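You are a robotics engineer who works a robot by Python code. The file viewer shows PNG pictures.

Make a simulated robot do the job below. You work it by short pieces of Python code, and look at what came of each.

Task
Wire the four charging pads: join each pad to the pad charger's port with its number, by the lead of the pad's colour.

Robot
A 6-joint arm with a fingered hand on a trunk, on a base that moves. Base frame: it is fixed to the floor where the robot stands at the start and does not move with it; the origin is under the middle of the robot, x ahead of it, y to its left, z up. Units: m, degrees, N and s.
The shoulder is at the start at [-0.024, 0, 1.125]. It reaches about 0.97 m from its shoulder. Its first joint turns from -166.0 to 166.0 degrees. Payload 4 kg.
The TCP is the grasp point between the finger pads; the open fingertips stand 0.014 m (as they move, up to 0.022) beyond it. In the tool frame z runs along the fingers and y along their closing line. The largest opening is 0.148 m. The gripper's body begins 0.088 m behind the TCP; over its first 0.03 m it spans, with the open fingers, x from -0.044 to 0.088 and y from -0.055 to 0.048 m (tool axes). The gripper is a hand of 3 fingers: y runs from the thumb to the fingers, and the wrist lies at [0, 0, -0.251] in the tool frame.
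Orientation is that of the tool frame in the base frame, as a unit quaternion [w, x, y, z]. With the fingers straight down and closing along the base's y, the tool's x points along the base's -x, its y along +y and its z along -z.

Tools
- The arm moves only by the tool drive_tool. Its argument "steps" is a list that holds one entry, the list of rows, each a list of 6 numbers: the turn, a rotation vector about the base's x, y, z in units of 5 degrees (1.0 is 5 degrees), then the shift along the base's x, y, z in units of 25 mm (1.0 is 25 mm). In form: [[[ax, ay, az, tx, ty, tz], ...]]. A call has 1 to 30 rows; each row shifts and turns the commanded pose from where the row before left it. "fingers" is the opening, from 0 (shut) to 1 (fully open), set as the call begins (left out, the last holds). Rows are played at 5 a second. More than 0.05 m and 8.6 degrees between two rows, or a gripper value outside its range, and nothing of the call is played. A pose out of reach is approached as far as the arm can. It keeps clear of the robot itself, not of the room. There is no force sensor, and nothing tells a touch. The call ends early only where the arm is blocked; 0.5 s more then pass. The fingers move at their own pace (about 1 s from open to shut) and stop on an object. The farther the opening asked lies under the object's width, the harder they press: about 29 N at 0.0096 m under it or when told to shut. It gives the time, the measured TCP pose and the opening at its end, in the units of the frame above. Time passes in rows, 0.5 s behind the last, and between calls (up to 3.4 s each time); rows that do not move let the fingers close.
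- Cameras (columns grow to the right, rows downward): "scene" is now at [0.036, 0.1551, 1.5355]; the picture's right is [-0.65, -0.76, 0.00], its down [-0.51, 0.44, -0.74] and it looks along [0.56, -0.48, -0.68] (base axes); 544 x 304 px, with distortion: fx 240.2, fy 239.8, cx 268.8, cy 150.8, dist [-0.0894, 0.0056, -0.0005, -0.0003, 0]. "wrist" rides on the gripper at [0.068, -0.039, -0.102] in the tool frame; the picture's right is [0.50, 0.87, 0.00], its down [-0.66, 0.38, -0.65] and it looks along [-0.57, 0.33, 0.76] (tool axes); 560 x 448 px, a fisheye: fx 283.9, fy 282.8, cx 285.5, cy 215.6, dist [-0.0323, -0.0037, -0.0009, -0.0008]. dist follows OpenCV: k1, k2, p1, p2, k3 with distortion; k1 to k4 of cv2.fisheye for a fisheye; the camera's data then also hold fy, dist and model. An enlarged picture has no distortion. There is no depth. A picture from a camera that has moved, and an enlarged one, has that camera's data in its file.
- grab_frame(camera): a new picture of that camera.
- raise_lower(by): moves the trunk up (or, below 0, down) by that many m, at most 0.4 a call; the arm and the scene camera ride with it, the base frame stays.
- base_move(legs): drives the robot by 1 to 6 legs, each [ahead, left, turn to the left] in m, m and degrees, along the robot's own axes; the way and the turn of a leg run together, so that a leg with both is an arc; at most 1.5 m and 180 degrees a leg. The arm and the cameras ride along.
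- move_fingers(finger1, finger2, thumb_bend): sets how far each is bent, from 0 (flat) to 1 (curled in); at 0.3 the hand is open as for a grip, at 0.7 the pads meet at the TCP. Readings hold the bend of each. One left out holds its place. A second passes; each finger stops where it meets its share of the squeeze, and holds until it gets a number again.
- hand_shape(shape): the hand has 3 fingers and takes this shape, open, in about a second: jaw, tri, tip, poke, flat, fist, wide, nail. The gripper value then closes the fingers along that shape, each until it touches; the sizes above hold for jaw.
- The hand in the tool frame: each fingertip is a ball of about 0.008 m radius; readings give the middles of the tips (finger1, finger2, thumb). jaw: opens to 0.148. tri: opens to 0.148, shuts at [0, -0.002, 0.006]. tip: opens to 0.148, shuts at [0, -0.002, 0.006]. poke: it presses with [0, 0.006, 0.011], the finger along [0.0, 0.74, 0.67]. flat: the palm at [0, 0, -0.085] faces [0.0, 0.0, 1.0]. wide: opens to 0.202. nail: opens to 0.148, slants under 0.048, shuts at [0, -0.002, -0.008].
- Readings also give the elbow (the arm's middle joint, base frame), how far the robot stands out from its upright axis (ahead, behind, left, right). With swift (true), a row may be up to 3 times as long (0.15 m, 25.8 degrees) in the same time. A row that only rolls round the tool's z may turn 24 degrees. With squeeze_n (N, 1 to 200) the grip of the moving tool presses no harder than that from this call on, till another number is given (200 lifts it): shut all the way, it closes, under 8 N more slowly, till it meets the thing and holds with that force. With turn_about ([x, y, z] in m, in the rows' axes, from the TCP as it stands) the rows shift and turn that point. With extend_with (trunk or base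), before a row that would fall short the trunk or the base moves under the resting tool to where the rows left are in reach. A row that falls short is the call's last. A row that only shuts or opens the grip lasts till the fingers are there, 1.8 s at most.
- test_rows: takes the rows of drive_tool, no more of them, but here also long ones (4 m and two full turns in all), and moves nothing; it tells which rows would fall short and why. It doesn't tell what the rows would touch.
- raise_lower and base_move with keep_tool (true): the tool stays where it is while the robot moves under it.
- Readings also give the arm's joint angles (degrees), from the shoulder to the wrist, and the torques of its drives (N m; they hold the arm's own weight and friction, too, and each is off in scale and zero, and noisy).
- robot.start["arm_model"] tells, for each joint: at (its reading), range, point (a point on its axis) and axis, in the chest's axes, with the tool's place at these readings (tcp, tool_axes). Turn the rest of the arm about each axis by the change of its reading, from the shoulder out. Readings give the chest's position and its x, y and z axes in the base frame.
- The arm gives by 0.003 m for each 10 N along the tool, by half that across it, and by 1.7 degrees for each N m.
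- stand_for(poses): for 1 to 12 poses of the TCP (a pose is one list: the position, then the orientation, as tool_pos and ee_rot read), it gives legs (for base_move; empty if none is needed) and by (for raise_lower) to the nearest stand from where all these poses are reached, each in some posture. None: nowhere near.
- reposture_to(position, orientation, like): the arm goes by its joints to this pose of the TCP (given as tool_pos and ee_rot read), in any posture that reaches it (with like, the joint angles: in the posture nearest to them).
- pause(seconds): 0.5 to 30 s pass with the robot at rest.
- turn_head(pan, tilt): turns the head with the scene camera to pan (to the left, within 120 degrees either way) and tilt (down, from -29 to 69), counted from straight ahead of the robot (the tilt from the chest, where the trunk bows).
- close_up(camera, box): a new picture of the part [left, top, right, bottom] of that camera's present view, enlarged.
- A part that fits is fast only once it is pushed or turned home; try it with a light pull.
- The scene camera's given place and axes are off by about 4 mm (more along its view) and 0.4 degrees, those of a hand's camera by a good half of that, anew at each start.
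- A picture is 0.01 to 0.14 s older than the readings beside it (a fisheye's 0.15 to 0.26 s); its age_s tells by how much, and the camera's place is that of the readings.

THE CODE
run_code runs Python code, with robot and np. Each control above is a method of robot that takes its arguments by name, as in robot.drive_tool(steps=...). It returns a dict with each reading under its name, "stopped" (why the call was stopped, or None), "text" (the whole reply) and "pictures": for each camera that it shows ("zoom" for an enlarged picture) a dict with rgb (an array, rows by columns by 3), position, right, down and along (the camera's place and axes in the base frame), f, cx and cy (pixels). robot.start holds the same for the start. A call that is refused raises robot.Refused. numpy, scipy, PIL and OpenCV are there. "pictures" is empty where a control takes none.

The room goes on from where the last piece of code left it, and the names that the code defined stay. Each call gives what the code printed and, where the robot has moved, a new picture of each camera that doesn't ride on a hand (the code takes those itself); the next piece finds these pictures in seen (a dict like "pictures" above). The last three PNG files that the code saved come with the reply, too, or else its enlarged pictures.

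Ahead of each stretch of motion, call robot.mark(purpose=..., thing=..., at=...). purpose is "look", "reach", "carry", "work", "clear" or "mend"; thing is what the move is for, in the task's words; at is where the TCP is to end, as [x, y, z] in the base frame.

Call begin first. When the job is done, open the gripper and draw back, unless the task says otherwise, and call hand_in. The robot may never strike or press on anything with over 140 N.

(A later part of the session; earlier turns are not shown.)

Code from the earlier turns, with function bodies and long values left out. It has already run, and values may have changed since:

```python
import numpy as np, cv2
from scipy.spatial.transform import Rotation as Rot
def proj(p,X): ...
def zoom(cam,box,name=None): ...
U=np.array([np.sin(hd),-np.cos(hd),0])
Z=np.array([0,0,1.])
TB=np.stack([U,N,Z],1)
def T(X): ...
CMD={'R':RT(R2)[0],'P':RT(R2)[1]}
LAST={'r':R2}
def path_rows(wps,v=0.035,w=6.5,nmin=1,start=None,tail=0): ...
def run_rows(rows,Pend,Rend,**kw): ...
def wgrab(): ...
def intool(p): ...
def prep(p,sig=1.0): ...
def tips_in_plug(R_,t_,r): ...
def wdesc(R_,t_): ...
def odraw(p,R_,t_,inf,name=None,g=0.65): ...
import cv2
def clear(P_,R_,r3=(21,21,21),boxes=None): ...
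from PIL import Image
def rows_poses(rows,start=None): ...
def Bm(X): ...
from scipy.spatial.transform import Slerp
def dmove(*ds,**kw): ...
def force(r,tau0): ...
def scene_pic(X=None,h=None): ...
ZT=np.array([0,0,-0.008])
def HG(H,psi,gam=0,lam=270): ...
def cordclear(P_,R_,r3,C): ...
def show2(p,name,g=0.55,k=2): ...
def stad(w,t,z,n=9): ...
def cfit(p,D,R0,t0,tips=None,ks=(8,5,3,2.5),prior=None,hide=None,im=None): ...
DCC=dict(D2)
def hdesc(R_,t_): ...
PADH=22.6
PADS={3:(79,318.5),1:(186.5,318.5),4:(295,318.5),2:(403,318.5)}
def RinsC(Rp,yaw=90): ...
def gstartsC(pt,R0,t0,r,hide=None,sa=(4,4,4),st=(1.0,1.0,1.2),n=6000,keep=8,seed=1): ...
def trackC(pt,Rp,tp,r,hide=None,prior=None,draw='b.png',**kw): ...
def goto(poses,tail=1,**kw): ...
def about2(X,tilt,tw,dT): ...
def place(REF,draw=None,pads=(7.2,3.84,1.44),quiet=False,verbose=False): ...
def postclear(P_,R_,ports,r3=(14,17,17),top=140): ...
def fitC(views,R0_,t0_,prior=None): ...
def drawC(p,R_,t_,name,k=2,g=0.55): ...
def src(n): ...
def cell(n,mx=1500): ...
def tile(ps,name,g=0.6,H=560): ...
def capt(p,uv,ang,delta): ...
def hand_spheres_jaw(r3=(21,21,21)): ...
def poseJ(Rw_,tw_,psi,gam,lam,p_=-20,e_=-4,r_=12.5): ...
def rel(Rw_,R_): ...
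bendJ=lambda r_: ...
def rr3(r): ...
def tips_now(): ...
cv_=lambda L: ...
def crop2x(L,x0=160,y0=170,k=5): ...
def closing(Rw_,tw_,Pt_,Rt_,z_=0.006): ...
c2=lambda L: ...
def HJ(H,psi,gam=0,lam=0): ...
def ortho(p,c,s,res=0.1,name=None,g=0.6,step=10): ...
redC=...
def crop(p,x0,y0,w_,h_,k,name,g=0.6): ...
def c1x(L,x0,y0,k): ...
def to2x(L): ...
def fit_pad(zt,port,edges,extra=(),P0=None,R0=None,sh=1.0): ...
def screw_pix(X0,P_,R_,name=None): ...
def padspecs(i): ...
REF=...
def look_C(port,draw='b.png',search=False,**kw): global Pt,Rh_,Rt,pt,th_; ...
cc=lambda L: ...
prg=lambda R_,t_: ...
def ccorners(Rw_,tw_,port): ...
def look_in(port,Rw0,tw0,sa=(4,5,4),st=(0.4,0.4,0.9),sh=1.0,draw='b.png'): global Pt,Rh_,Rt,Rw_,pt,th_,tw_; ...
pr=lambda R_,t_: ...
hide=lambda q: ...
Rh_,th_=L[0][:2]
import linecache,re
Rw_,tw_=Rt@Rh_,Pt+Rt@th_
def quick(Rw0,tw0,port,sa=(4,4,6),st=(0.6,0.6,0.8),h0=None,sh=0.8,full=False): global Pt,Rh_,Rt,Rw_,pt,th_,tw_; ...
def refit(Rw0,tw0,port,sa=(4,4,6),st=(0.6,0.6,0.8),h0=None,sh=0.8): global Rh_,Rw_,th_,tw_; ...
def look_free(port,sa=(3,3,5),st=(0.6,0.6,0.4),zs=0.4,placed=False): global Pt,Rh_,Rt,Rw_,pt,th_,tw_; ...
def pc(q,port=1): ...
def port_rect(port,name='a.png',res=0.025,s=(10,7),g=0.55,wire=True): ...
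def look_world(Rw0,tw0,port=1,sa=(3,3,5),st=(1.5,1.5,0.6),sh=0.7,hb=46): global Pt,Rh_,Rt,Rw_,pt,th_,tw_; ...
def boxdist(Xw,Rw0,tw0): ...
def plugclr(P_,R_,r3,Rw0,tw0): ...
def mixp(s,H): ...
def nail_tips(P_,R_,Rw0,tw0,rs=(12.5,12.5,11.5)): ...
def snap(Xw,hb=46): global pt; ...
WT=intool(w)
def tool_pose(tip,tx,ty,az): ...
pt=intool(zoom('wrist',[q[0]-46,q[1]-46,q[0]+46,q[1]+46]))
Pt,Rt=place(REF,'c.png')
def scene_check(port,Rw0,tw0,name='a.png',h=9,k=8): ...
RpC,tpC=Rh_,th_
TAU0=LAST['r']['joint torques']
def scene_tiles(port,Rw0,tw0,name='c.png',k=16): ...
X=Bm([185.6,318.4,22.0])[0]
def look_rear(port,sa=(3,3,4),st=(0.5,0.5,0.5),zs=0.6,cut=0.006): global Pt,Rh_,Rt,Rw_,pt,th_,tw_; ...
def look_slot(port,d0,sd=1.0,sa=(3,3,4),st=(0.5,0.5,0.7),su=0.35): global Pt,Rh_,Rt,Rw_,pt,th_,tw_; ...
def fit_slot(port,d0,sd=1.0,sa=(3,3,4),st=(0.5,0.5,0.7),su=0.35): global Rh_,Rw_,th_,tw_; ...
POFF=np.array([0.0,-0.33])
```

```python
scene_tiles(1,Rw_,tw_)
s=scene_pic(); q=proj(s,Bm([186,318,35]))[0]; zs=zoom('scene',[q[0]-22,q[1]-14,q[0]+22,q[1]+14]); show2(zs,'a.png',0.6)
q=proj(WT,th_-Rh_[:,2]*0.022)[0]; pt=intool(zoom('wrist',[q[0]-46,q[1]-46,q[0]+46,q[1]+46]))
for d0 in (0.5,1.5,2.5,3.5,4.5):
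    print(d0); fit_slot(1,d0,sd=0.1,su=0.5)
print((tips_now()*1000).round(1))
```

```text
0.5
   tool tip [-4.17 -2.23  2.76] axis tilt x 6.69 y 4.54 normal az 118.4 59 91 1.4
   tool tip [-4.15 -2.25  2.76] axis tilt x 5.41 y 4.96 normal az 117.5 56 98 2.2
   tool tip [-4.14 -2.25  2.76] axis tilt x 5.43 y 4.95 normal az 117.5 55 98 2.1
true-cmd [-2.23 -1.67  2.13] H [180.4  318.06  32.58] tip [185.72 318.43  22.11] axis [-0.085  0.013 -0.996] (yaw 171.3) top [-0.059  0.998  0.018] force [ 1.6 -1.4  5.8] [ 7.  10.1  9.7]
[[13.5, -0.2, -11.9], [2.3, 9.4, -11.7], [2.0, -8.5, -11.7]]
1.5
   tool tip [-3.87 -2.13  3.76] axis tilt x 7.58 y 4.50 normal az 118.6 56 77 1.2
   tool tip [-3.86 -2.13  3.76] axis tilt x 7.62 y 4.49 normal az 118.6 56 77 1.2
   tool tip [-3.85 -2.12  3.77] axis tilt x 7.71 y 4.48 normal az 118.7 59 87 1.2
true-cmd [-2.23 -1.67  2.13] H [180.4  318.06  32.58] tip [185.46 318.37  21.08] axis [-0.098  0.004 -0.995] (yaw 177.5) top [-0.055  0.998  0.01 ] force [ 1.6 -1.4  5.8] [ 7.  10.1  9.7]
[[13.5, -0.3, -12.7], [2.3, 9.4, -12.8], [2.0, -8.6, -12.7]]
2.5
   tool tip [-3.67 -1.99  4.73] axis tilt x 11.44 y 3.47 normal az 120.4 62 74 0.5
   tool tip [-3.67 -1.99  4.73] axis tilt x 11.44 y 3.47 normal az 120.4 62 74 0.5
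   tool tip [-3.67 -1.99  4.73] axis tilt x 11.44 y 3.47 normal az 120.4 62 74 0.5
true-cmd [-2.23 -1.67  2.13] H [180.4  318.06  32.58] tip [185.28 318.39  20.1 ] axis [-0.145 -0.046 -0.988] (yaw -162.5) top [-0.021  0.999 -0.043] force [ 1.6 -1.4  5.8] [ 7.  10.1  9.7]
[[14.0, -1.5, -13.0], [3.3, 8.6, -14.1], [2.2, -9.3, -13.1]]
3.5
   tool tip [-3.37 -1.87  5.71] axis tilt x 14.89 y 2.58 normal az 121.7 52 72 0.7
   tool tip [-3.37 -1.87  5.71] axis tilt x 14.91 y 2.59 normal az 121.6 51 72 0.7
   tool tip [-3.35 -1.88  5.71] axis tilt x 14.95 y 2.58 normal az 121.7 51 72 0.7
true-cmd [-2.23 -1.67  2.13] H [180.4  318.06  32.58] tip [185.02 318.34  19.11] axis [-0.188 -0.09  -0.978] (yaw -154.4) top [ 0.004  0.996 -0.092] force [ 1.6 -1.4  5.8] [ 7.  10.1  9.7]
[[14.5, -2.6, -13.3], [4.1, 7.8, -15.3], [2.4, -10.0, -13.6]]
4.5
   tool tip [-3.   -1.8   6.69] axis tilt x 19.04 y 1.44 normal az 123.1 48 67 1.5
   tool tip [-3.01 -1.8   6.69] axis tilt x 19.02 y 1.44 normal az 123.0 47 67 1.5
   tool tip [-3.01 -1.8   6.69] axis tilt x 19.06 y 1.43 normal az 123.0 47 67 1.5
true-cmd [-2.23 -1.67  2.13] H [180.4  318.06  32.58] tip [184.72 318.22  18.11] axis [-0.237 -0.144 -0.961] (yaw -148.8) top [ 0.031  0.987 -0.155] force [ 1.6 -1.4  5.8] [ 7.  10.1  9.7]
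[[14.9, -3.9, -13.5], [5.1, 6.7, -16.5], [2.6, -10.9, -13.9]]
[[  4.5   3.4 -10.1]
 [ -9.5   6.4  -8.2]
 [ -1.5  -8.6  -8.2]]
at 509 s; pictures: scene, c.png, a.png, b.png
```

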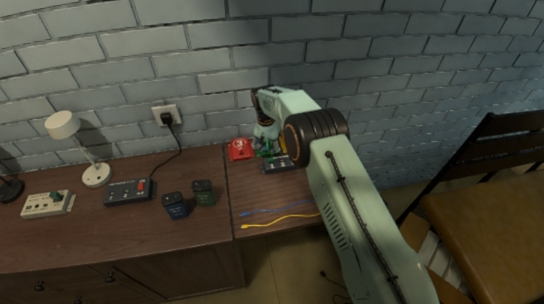

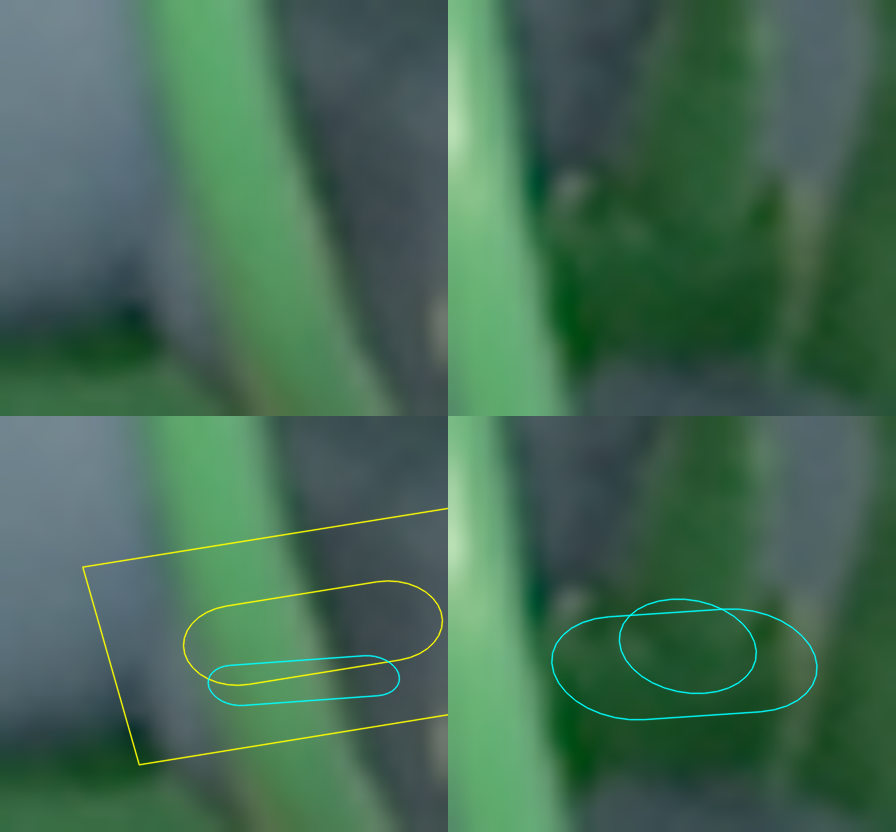

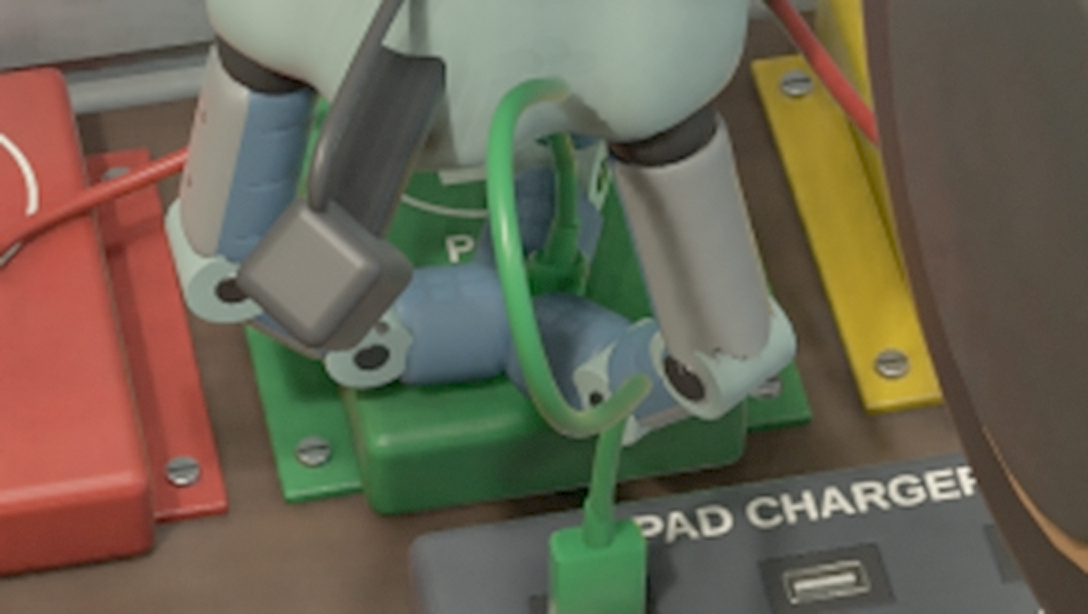

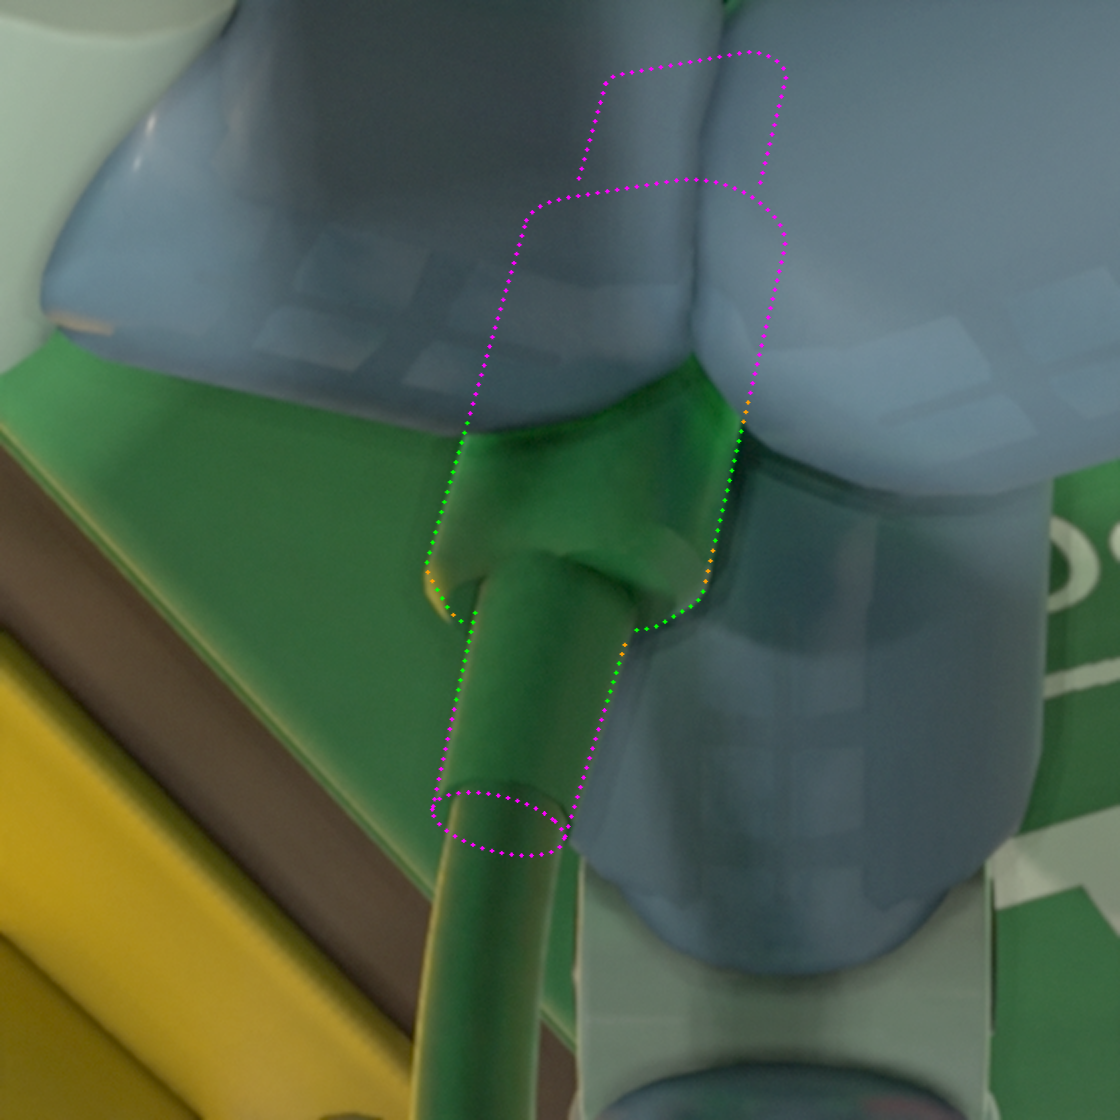

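```python
OFFV=TB@np.array([-1.0,0.2,0.6])/1000
g=HG([186.5,319.4,41.0],150,2,270); g=(g[0]-OFFV,g[1])
H1=T(CMD['P']+CMD['R']@ZT)*1000; Hg=T(g[0]+g[1]@ZT)*1000; sl=Slerp([0,1],Rot.from_matrix([CMD['R'],g[1]])); print(H1,Hg)
wps=[mixp(0.03,H1+[2.0,0,3.0]),mixp(0.3,H1+(Hg-H1)*0.8),g]
rows=[[0.]*6]+path_rows(wps,v=0.005,w=7,tail=2)
fit_slot(1,2.5,sd=0.3); Rs0,ts0=Rw_.copy(),tw_.copy()
for P_,R_ in rows_poses(rows): P_=P_+OFFV; print((T(P_+R_@ZT)*1000).round(1),plugclr(P_,R_,(19,19,19),Rs0,ts0),clear(P_,R_,(19,19,19)),cordclear(P_,R_,(19,19,19),redC),postclear(P_,R_,[1],(19,19,19),110))
robot.mark(purpose='work',thing="green lead's small plug: take a firmer grip to push it home",at=[float(x) for x in g[0]])
r=run_rows(rows,*g,fingers=0.15,squeeze_n=200)
w=wgrab(); Image.fromarray(w['rgb']).resize((1120,896),Image.LANCZOS).save('a.png')
quick(Rs0,ts0,1,sa=(4,4,5),st=(0.6,0.6,1.0),sh=2.0); port_rect(1,'c.png')
```

```text
[182.6745 319.7584  30.4529] [187.5 319.2  40.4]
   tool tip [-3.7  -1.98  4.73] axis tilt x 11.33 y 3.49 normal az 120.4 62 74 0.6
   tool tip [-3.71 -1.98  4.73] axis tilt x 11.34 y 3.49 normal az 120.4 62 74 0.6
   tool tip [-3.71 -1.98  4.73] axis tilt x 11.33 y 3.49 normal az 120.4 62 74 0.6
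true-cmd [-2.23 -1.67  2.13] H [180.4  318.06  32.58] tip [185.3  318.42  20.1 ] axis [-0.144 -0.045 -0.989] (yaw -162.8) top [-0.021  0.999 -0.042] force [ 1.6 -1.4  5.8] [ 7.  10.1  9.7]
[[14.0, -1.5, -13.0], [3.3, 8.5, -14.1], [2.2, -9.3, -13.1]]
[181.7 320.   31.1] [9.7, 6.0, 3.6] {'charger': (8.3, 43), 'pad1': (-1.1, 0), 'table': 21.5} (0.3, 34) {1: (21, 16)}
[182.7 320.   32.6] [8.9, 5.8, 3.8] {'charger': (8.8, 43), 'pad1': (0.4, 0), 'table': 23.0} (0.2, 33) {1: (22, 17)}
[184.3 319.8  35.9] [7.8, 4.8, 4.7] {'charger': (9.2, 43), 'pad1': (3.9, 0), 'table': 26.5} (-0.1, 34) {1: (21, 20)}
[185.4 319.6  38.6] [6.9, 3.8, 5.8] {'charger': (9.2, 43), 'pad1': (6.8, 0), 'table': 29.4} (-2.5, 34) {1: (18, 17)}
[185.9 319.5  39.7] [6.4, 3.1, 6.6] {'charger': (8.7, 43), 'pad1': (8.2, 0), 'table': 30.8} (-3.7, 34) {1: (15, 11)}
[186.2 319.5  40.3] [6.0, 2.6, 7.0] {'charger': (8.2, 43), 'pad1': (8.9, 38), 'table': 31.2} (-4.1, 34) {1: (12, 6)}
[186.4 319.4  40.8] [5.8, 2.4, 7.2] {'charger': (8.0, 43), 'pad1': (9.3, 38), 'table': 31.6} (-3.9, 34) {1: (11, 3)}
[186.5 319.4  41. ] [5.7, 2.3, 7.2] {'charger': (8.1, 43), 'pad1': (9.4, 38), 'table': 31.7} (-3.6, 34) {1: (11, 1)}
[186.5 319.4  41. ] [5.7, 2.3, 7.2] {'charger': (8.1, 43), 'pad1': (9.4, 38), 'table': 31.7} (-3.6, 34) {1: (11, 1)}
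[186.5 319.4  41. ] [5.7, 2.3, 7.2] {'charger': (8.1, 43), 'pad1': (9.4, 38), 'table': 31.7} (-3.6, 34) {1: (11, 1)}
t 511.8 tcp(T) [188.6898 321.1728  31.8   ] err mm(T) [ 1.1898  1.6936 -0.6049] rot err [ 0.0635 -0.097  -0.2476] stopped None
 bend [0.69, 0.69, 0.58] tips [[0.0176, 0.0098, -0.007], [-0.0163, 0.0092, -0.0081], [0.0005, -0.0194, -0.0079]] 
 q [-4.1, 61.7, 0.0, 50.9, -0.8, 57.7, 4.5] tau [1.28, -26.64, 0.69, -6.41, -0.05, -0.17, -0.11]
   tool tip [ 1.07 -1.5  12.46] axis tilt x 1.64 y -4.78 normal az 90.4 131 191
   tool tip [ 1.08 -1.51 12.45] axis tilt x 1.62 y -4.78 normal az 90.3 131 191
   tool tip [ 1.1  -1.52 12.59] axis tilt x 2.17 y -5.11 normal az 90.5 125 188
true-cmd [-1.    0.14 -0.31] tip [185.5  318.57  19.58] axis [-0.024 -0.047 -0.999] (yaw -116.6) top [ 0.009  0.999 -0.047] force [-0.7  0.  -0.1] [20.1 18.7 19.4]
[[17.2, 9.5, -19.9], [-16.7, 9.0, -21.9], [-0.1, -19.5, -18.8]] {'L': array([-4.31, -0.09, -2.93]), 'R': array([ 3.8 , -0.17, -3.12])}
at 512 s; pictures: scene, a.png, b.png, c.png
```

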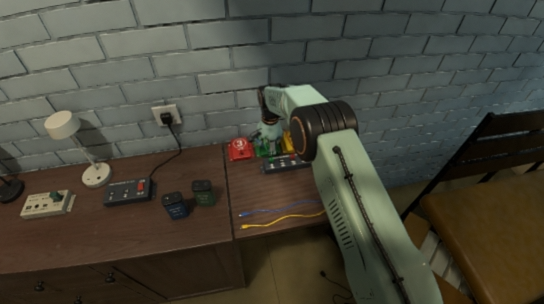

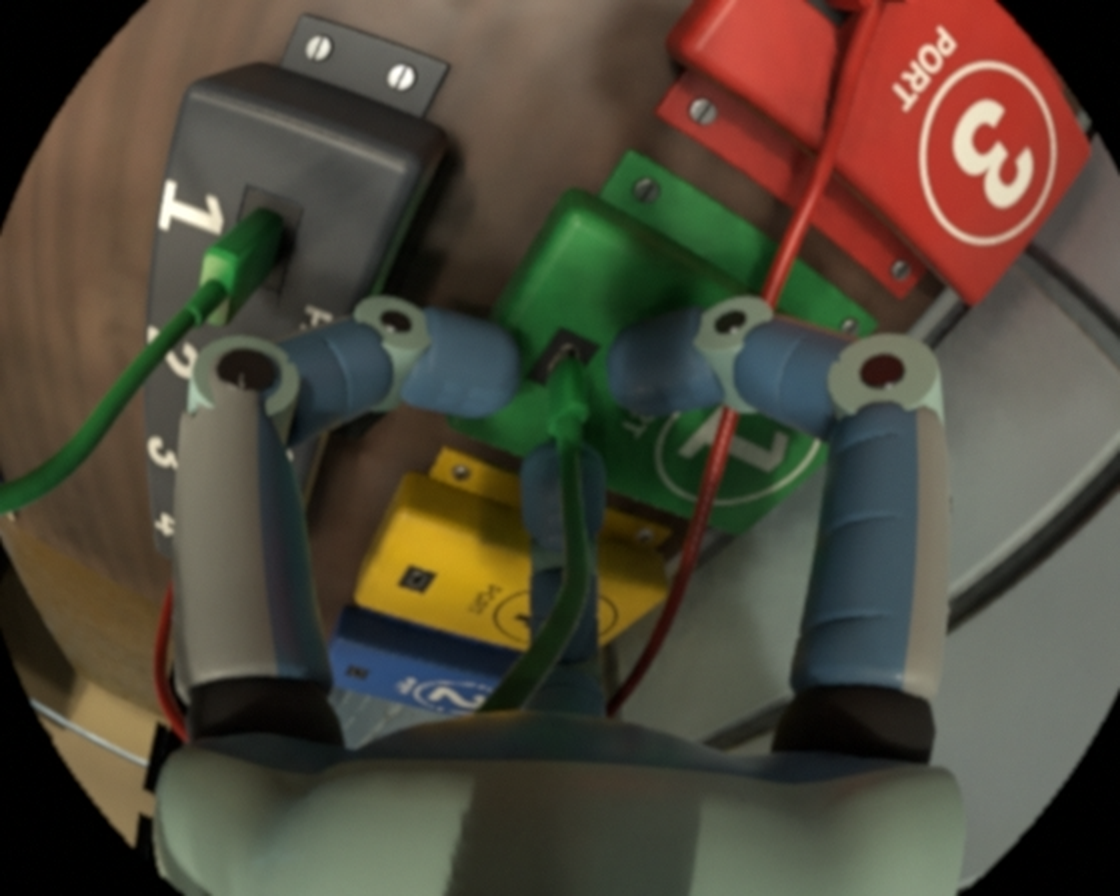

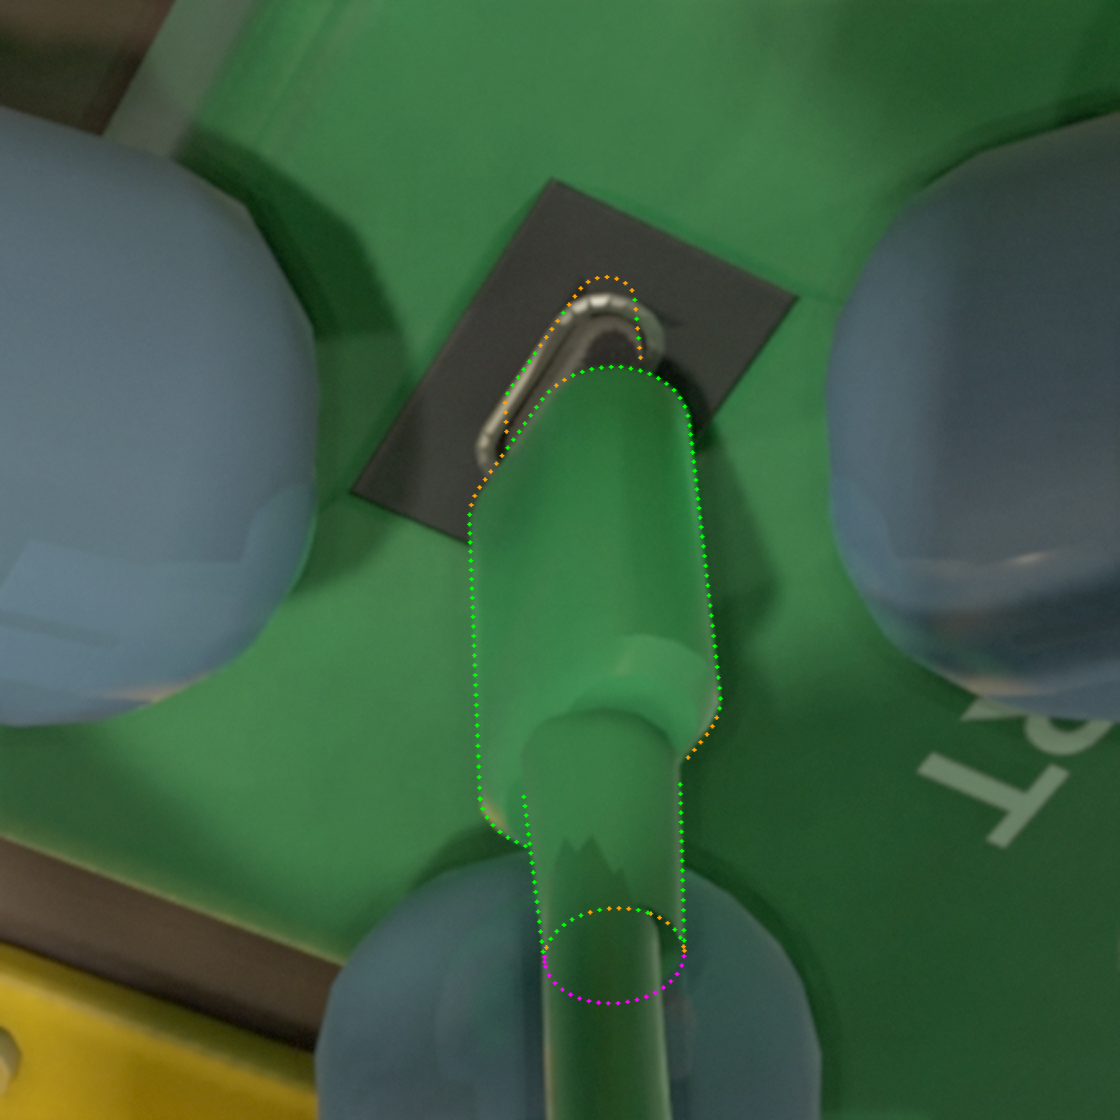

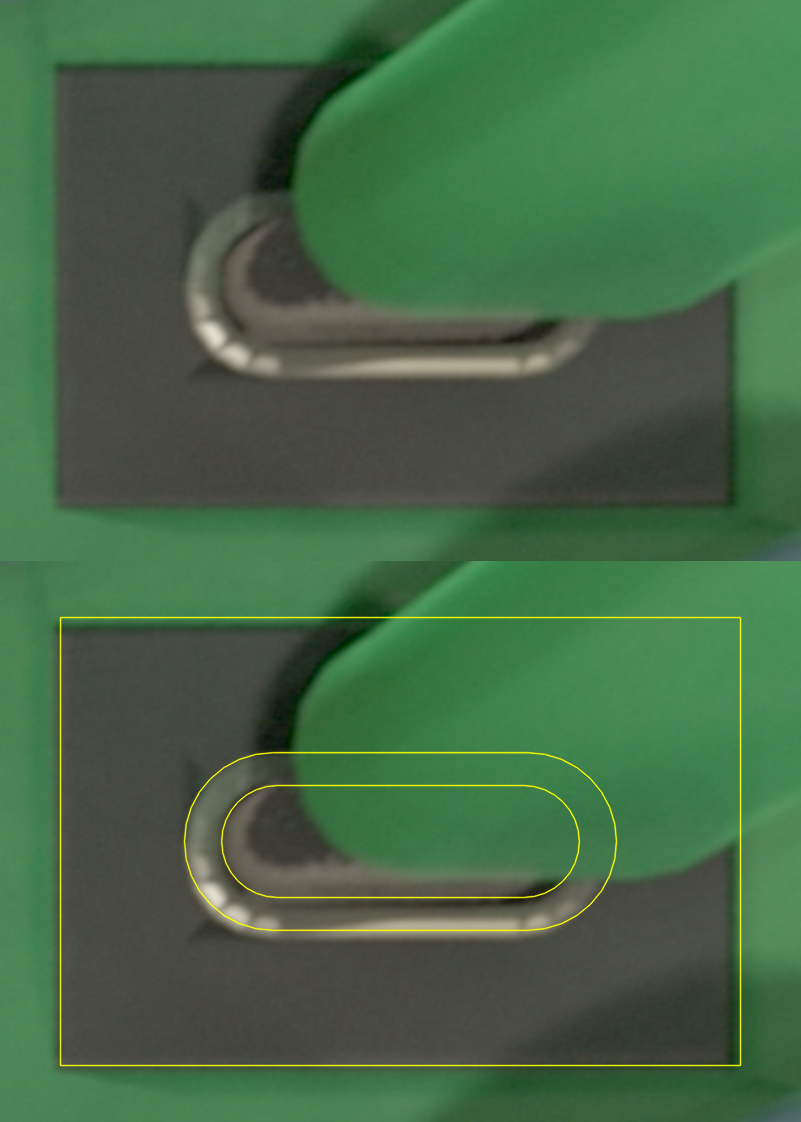

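```python
TAU0=LAST['r']['joint torques']; Rs0,ts0=Rw_.copy(),tw_.copy()
robot.mark(purpose='work',thing="green lead's small plug: push it home in pad 1",at=[float(x) for x in CMD['P']-Z*0.005])
r=dmove([-0.6,0.3,0.2],[-0.6,0.2,0.2],[0,0,0],tail=1,fingers=0.02,squeeze_n=5)
r=dmove([0,0,-0.5],[0,0,-2],[0,0.2,-2.2],[0,0.3,-2.2],[0,0.3,-2.1],tail=1,squeeze_n=15)
print('force',(force(r,TAU0)@TB).round(1))
RpC,tpC=Rt.T@Rs0,Rt.T@(ts0-Pt); POFF=np.array([0.0,-0.15])
look_slot(1,5.0,sd=2.0,st=(0.5,0.5,1.2)); port_rect(1)
```

```text
t 513.8 tcp(T) [187.4625 321.425   31.2   ] err mm(T) [ 1.1625  1.4458 -1.6049] rot err [ 0.1321 -0.0077 -0.0857] stopped None
 bend [0.73, 0.73, 0.61] tips [[0.0091, 0.0065, -0.0075], [-0.0088, 0.0048, -0.0097], [-0.0002, -0.0124, -0.0086]] 
 q [-4.2, 61.8, 0.0, 50.7, -0.8, 57.7, 4.5] tau [0.93, -28.03, 0.2, -7.22, -0.11, -0.26, -0.08]
t 515.1 tcp(T) [186.5007 322.1766  29.9   ] err mm(T) [0.2007 1.3974 6.0951] rot err [ 0.4521  0.043  -0.2451] stopped None
 bend [0.74, 0.74, 0.62] tips [[0.0088, 0.0048, -0.0096], [-0.0092, 0.0059, -0.0088], [0.0002, -0.0111, -0.0084]] 
 q [-4.2, 62.1, 0.0, 50.5, -0.8, 57.4, 4.5] tau [1.35, -19.25, 0.26, -2.61, -0.16, 0.16, -0.03]
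force [-0.7 -0.5 10.4]
   tool tip [-0.26 -2.56 12.13] axis tilt x 5.13 y -2.98 normal az 90.0 48 67 0.5
   tool tip [-0.26 -2.57 12.12] axis tilt x 5.13 y -2.98 normal az 90.0 47 67 0.5
   tool tip [-0.26 -2.57 12.13] axis tilt x 5.13 y -2.98 normal az 90.0 47 67 0.6
true-cmd [-0.92 -0.23  7.04] H [185.38 320.22  38.84] tip [185.65 318.49  18.62] axis [-0.089 -0.01  -0.996] (yaw -173.3) top [ 0.001  1.    -0.011] force [-0.7 -0.5 10.4] [10.  10.9 11.1]
[[11.0, 6.2, -21.2], [-7.0, 7.4, -22.1], [2.3, -9.6, -19.9]]
at 515 s; pictures: scene, b.png, a.png
```

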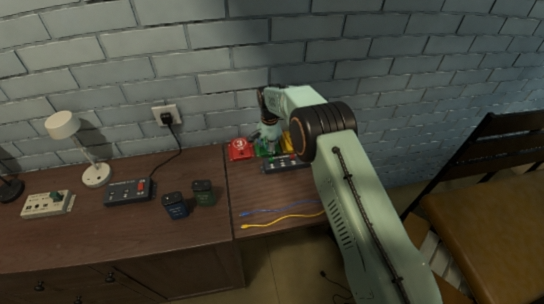

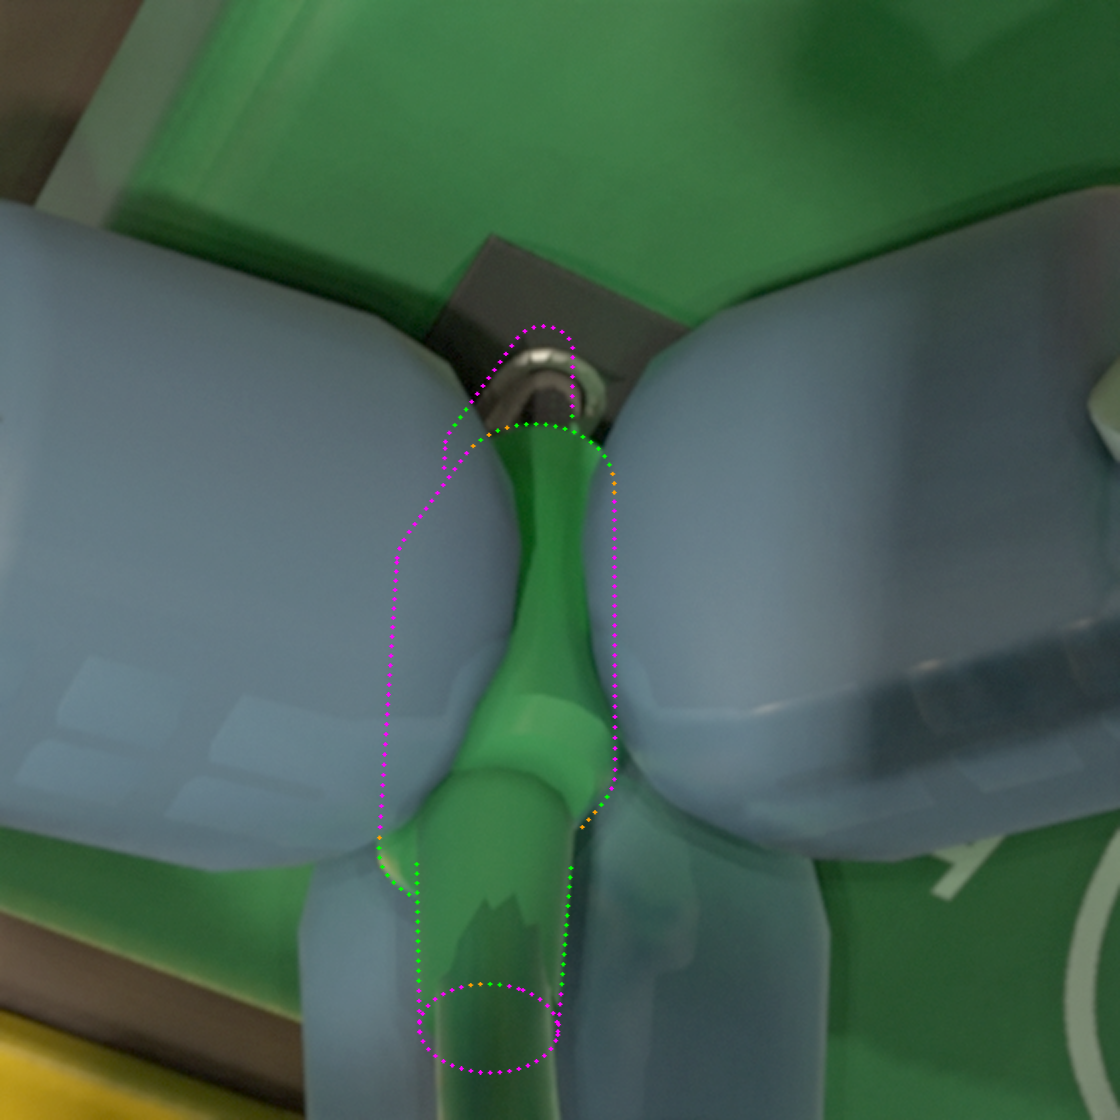

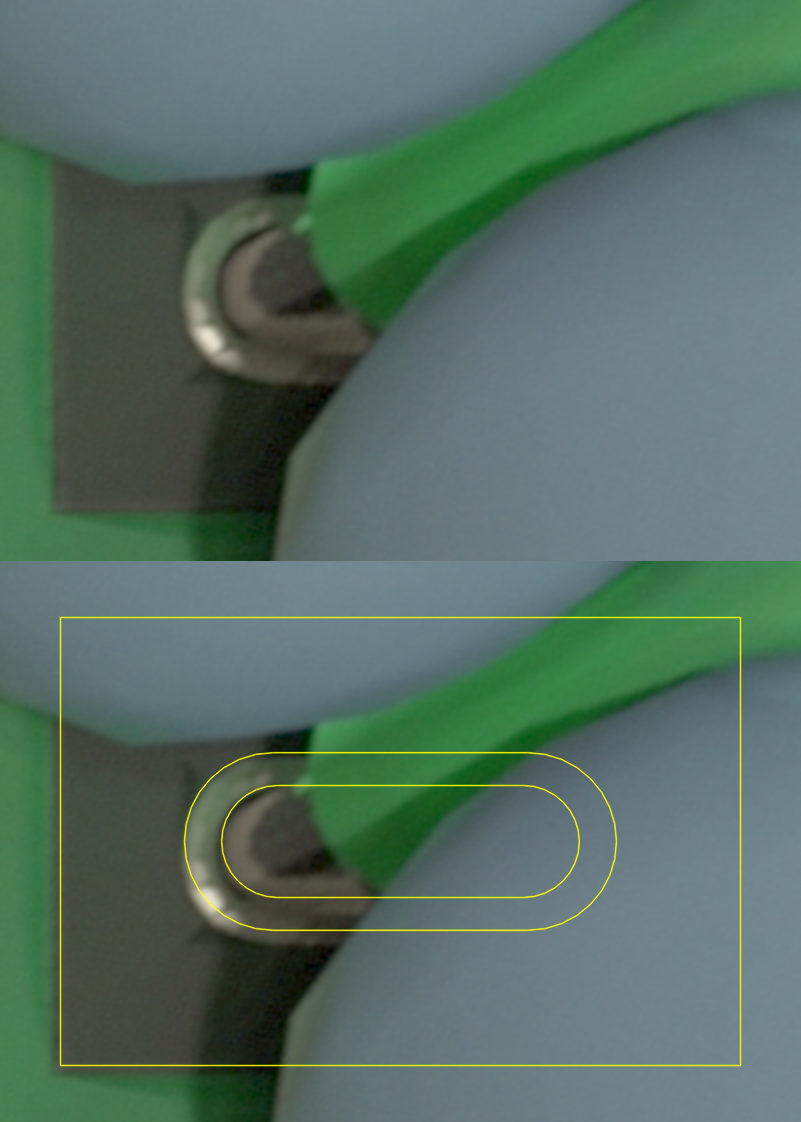

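```python
r=dmove([-0.7,0.1,-1.2],[-0.6,0.2,-2.0],[-0.2,0.3,-2.0],[0,0.2,-1.8],tail=2,squeeze_n=20)
look_slot(1,6.0,sd=2.0,st=(0.5,0.5,1.2)); port_rect(1)
```

```text
t 516.4 tcp(T) [188.3311 322.0043  24.1   ] err mm(T) [3.5311 0.4251 7.2951] rot err [ 0.2923  0.0163 -0.0853] stopped None
 bend [0.74, 0.74, 0.62] tips [[0.0088, 0.0048, -0.0096], [-0.0092, 0.0059, -0.0088], [0.0002, -0.0111, -0.0084]] 
 q [-4.2, 62.9, 0.0, 49.8, -0.8, 57.5, 4.6] tau [1.38, -16.94, 0.42, -2.64, -0.02, -0.29, -0.05]
   tool tip [-0.62 -2.85 10.15] axis tilt x 0.58 y -2.53 normal az 89.2 61 92 1.4
   tool tip [-0.62 -2.85 10.16] axis tilt x 0.59 y -2.53 normal az 89.3 61 92 1.4
   tool tip [-0.59 -2.85 10.17] axis tilt x 0.67 y -2.52 normal az 89.5 57 80 1.3
true-cmd [ 0.37 -0.68  8.28] H [185.16 320.57  33.07] tip [185.8  318.46  14.83] axis [-0.009 -0.003 -1.   ] (yaw -159.2) top [-0.012  1.    -0.003] force [ 1.   0.4 13.5] [10.  10.9 11.1]
[[9.5, 6.9, -20.0], [-8.5, 7.8, -19.4], [1.1, -9.0, -18.2]]
at 516 s; pictures: scene, b.png, a.png
```

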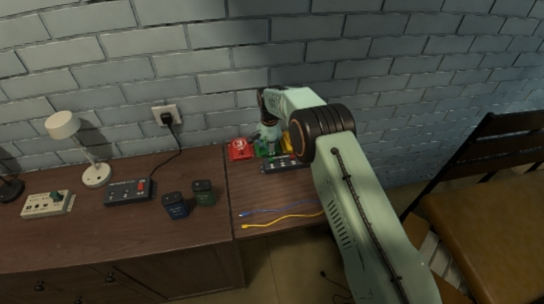

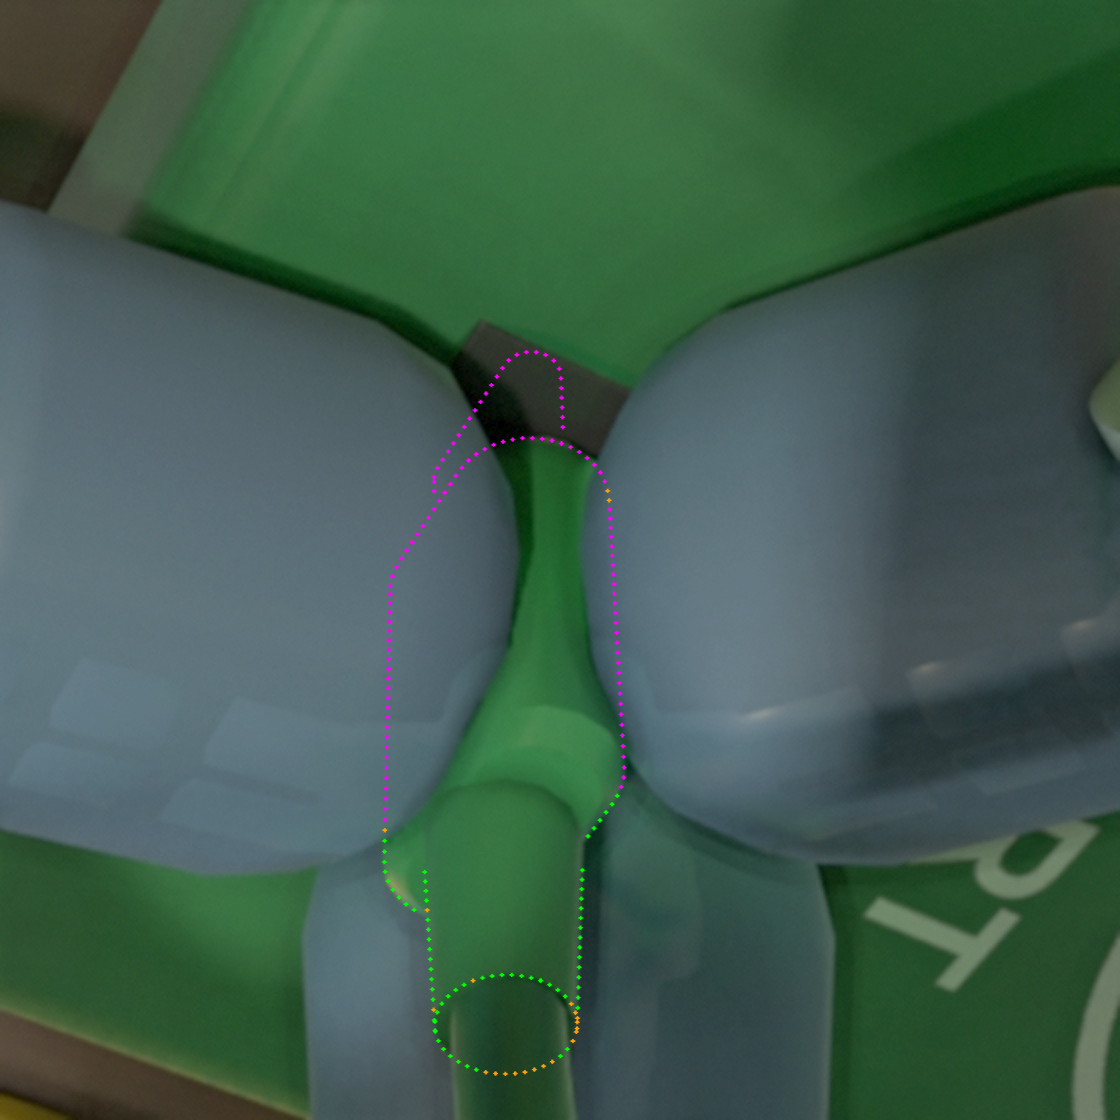

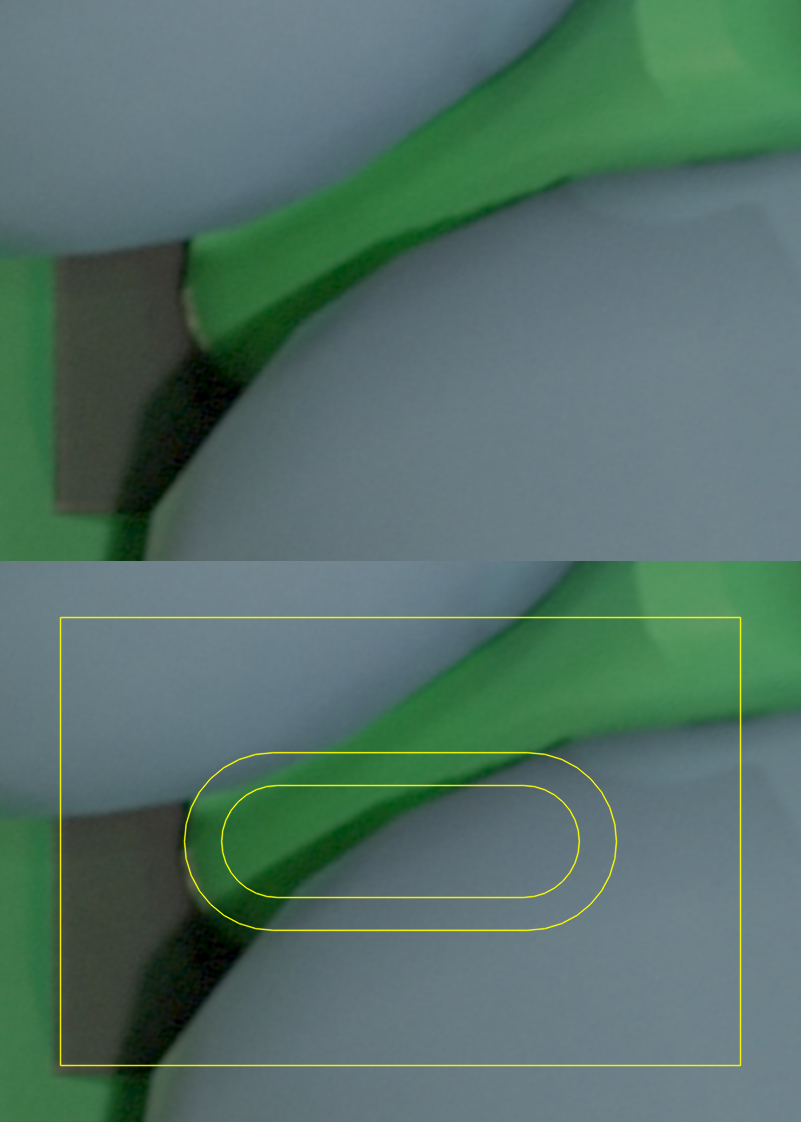

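```python
r0=robot.grab_frame(camera='scene'); sc=r0['pictures']['scene']
Image.fromarray(cv2.resize(sc['rgb'],None,fx=2,fy=2,interpolation=cv2.INTER_CUBIC)).save('a.png')
w=wgrab(); show2(w,'b.png',0.7,2)
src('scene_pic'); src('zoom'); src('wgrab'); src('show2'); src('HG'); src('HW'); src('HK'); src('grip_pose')
print(CMD, T(CMD['P']+CMD['R']@ZT)*1000)
```

```text
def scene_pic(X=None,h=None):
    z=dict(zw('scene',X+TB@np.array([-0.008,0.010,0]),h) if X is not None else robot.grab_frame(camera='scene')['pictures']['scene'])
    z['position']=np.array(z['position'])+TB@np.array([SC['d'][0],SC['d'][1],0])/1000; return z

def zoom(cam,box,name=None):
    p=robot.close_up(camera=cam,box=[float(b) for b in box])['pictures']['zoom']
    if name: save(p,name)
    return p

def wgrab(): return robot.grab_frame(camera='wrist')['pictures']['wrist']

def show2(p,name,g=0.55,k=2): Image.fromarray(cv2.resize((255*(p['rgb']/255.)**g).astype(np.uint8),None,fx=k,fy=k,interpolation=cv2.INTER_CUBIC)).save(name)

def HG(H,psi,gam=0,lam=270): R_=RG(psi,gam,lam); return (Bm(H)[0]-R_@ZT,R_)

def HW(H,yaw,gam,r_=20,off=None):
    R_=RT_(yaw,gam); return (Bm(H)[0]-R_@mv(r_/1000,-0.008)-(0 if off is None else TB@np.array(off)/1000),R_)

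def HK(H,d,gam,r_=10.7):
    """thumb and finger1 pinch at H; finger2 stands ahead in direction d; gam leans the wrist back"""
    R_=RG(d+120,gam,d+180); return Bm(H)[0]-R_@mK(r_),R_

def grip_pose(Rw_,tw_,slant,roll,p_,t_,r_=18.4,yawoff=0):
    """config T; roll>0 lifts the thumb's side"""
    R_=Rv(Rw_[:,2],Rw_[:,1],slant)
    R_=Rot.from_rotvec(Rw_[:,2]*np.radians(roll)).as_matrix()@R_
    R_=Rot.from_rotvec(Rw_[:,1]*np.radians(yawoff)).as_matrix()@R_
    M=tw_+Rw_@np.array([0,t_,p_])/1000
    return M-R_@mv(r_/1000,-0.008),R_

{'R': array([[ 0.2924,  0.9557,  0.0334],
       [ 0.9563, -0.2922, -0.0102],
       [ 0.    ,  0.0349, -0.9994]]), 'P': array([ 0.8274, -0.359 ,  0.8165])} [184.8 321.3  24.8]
at 516 s; pictures: a.png, b.png
```

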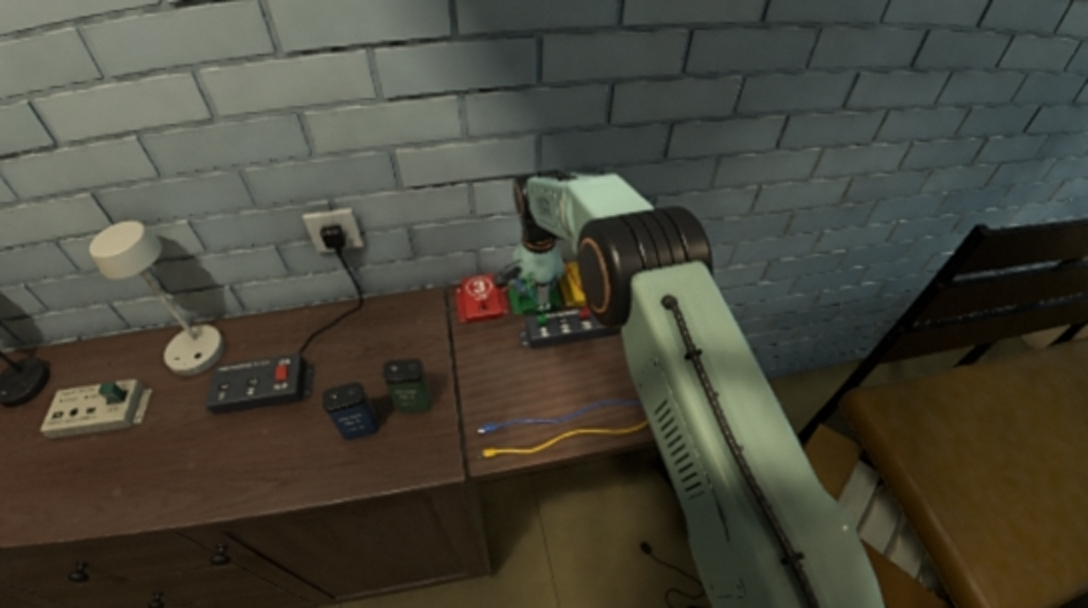

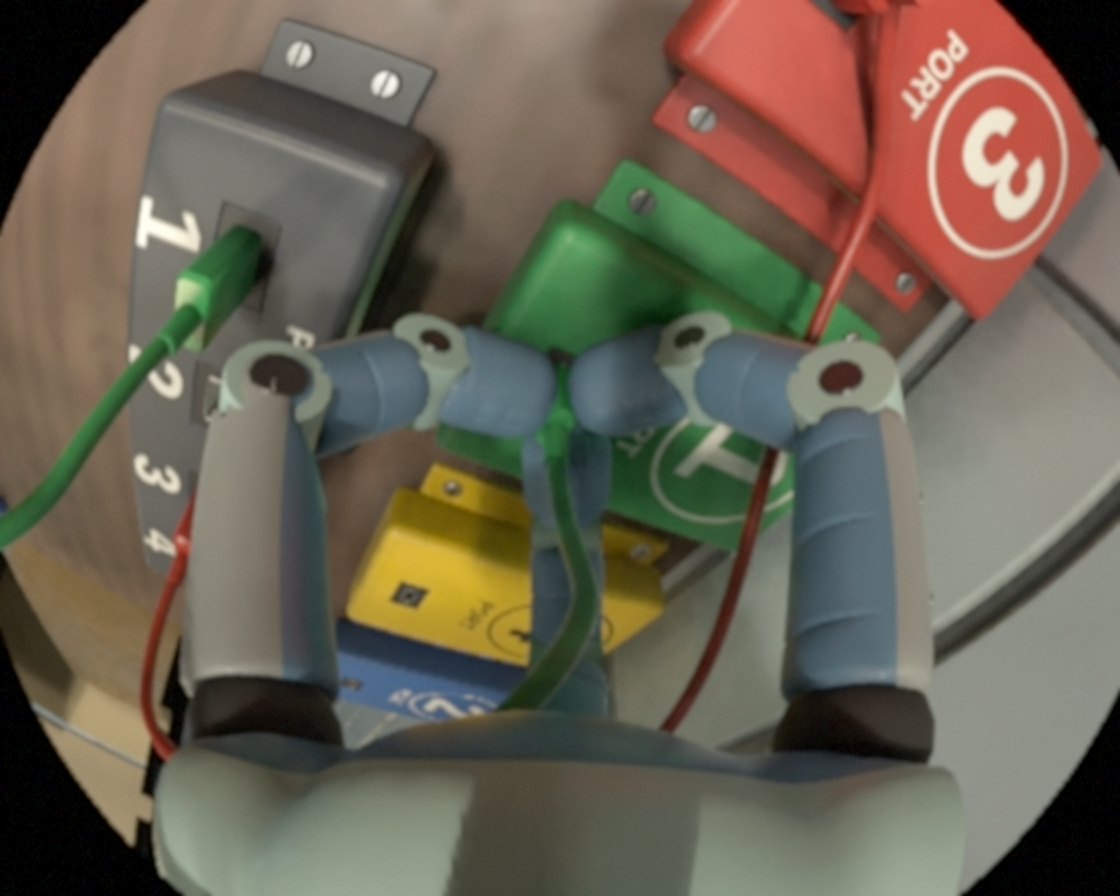

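```python
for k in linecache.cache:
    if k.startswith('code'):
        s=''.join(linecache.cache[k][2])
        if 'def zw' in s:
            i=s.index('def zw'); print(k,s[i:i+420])
def zw_(cam,X,h):
    p=robot.grab_frame(camera=cam)['pictures'][cam]; q=proj(p,X)[0]
    H_,W_=p['rgb'].shape[:2]; q=np.clip(q,h,[W_-1-h,H_-1-h])
    return zoom(cam,[q[0]-h,q[1]-h,q[0]+h,q[1]+h])
zw=zw_
z=scene_pic(Bm([180,260,90])[0],42); show2(z,'a.png',0.6,2); print(z['rgb'].shape)
zz=zoom('wrist',[0,180,260,440]); show2(zz,'b.png',0.6,1)
```

```text
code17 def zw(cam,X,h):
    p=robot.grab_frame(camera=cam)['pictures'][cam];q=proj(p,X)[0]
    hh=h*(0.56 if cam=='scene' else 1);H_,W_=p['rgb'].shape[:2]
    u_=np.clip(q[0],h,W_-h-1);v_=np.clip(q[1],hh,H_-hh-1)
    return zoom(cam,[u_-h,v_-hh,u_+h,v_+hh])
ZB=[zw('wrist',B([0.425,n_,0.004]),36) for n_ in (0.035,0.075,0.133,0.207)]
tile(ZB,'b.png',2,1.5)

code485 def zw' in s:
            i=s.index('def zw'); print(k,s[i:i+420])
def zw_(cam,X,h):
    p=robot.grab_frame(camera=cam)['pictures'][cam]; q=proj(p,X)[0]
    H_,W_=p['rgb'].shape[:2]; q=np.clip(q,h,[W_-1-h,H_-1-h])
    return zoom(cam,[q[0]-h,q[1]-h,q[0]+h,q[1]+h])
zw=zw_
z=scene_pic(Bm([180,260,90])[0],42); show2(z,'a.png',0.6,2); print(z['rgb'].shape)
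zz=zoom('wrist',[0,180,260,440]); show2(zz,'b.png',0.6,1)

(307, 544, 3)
at 516 s; pictures: a.png, b.png
```

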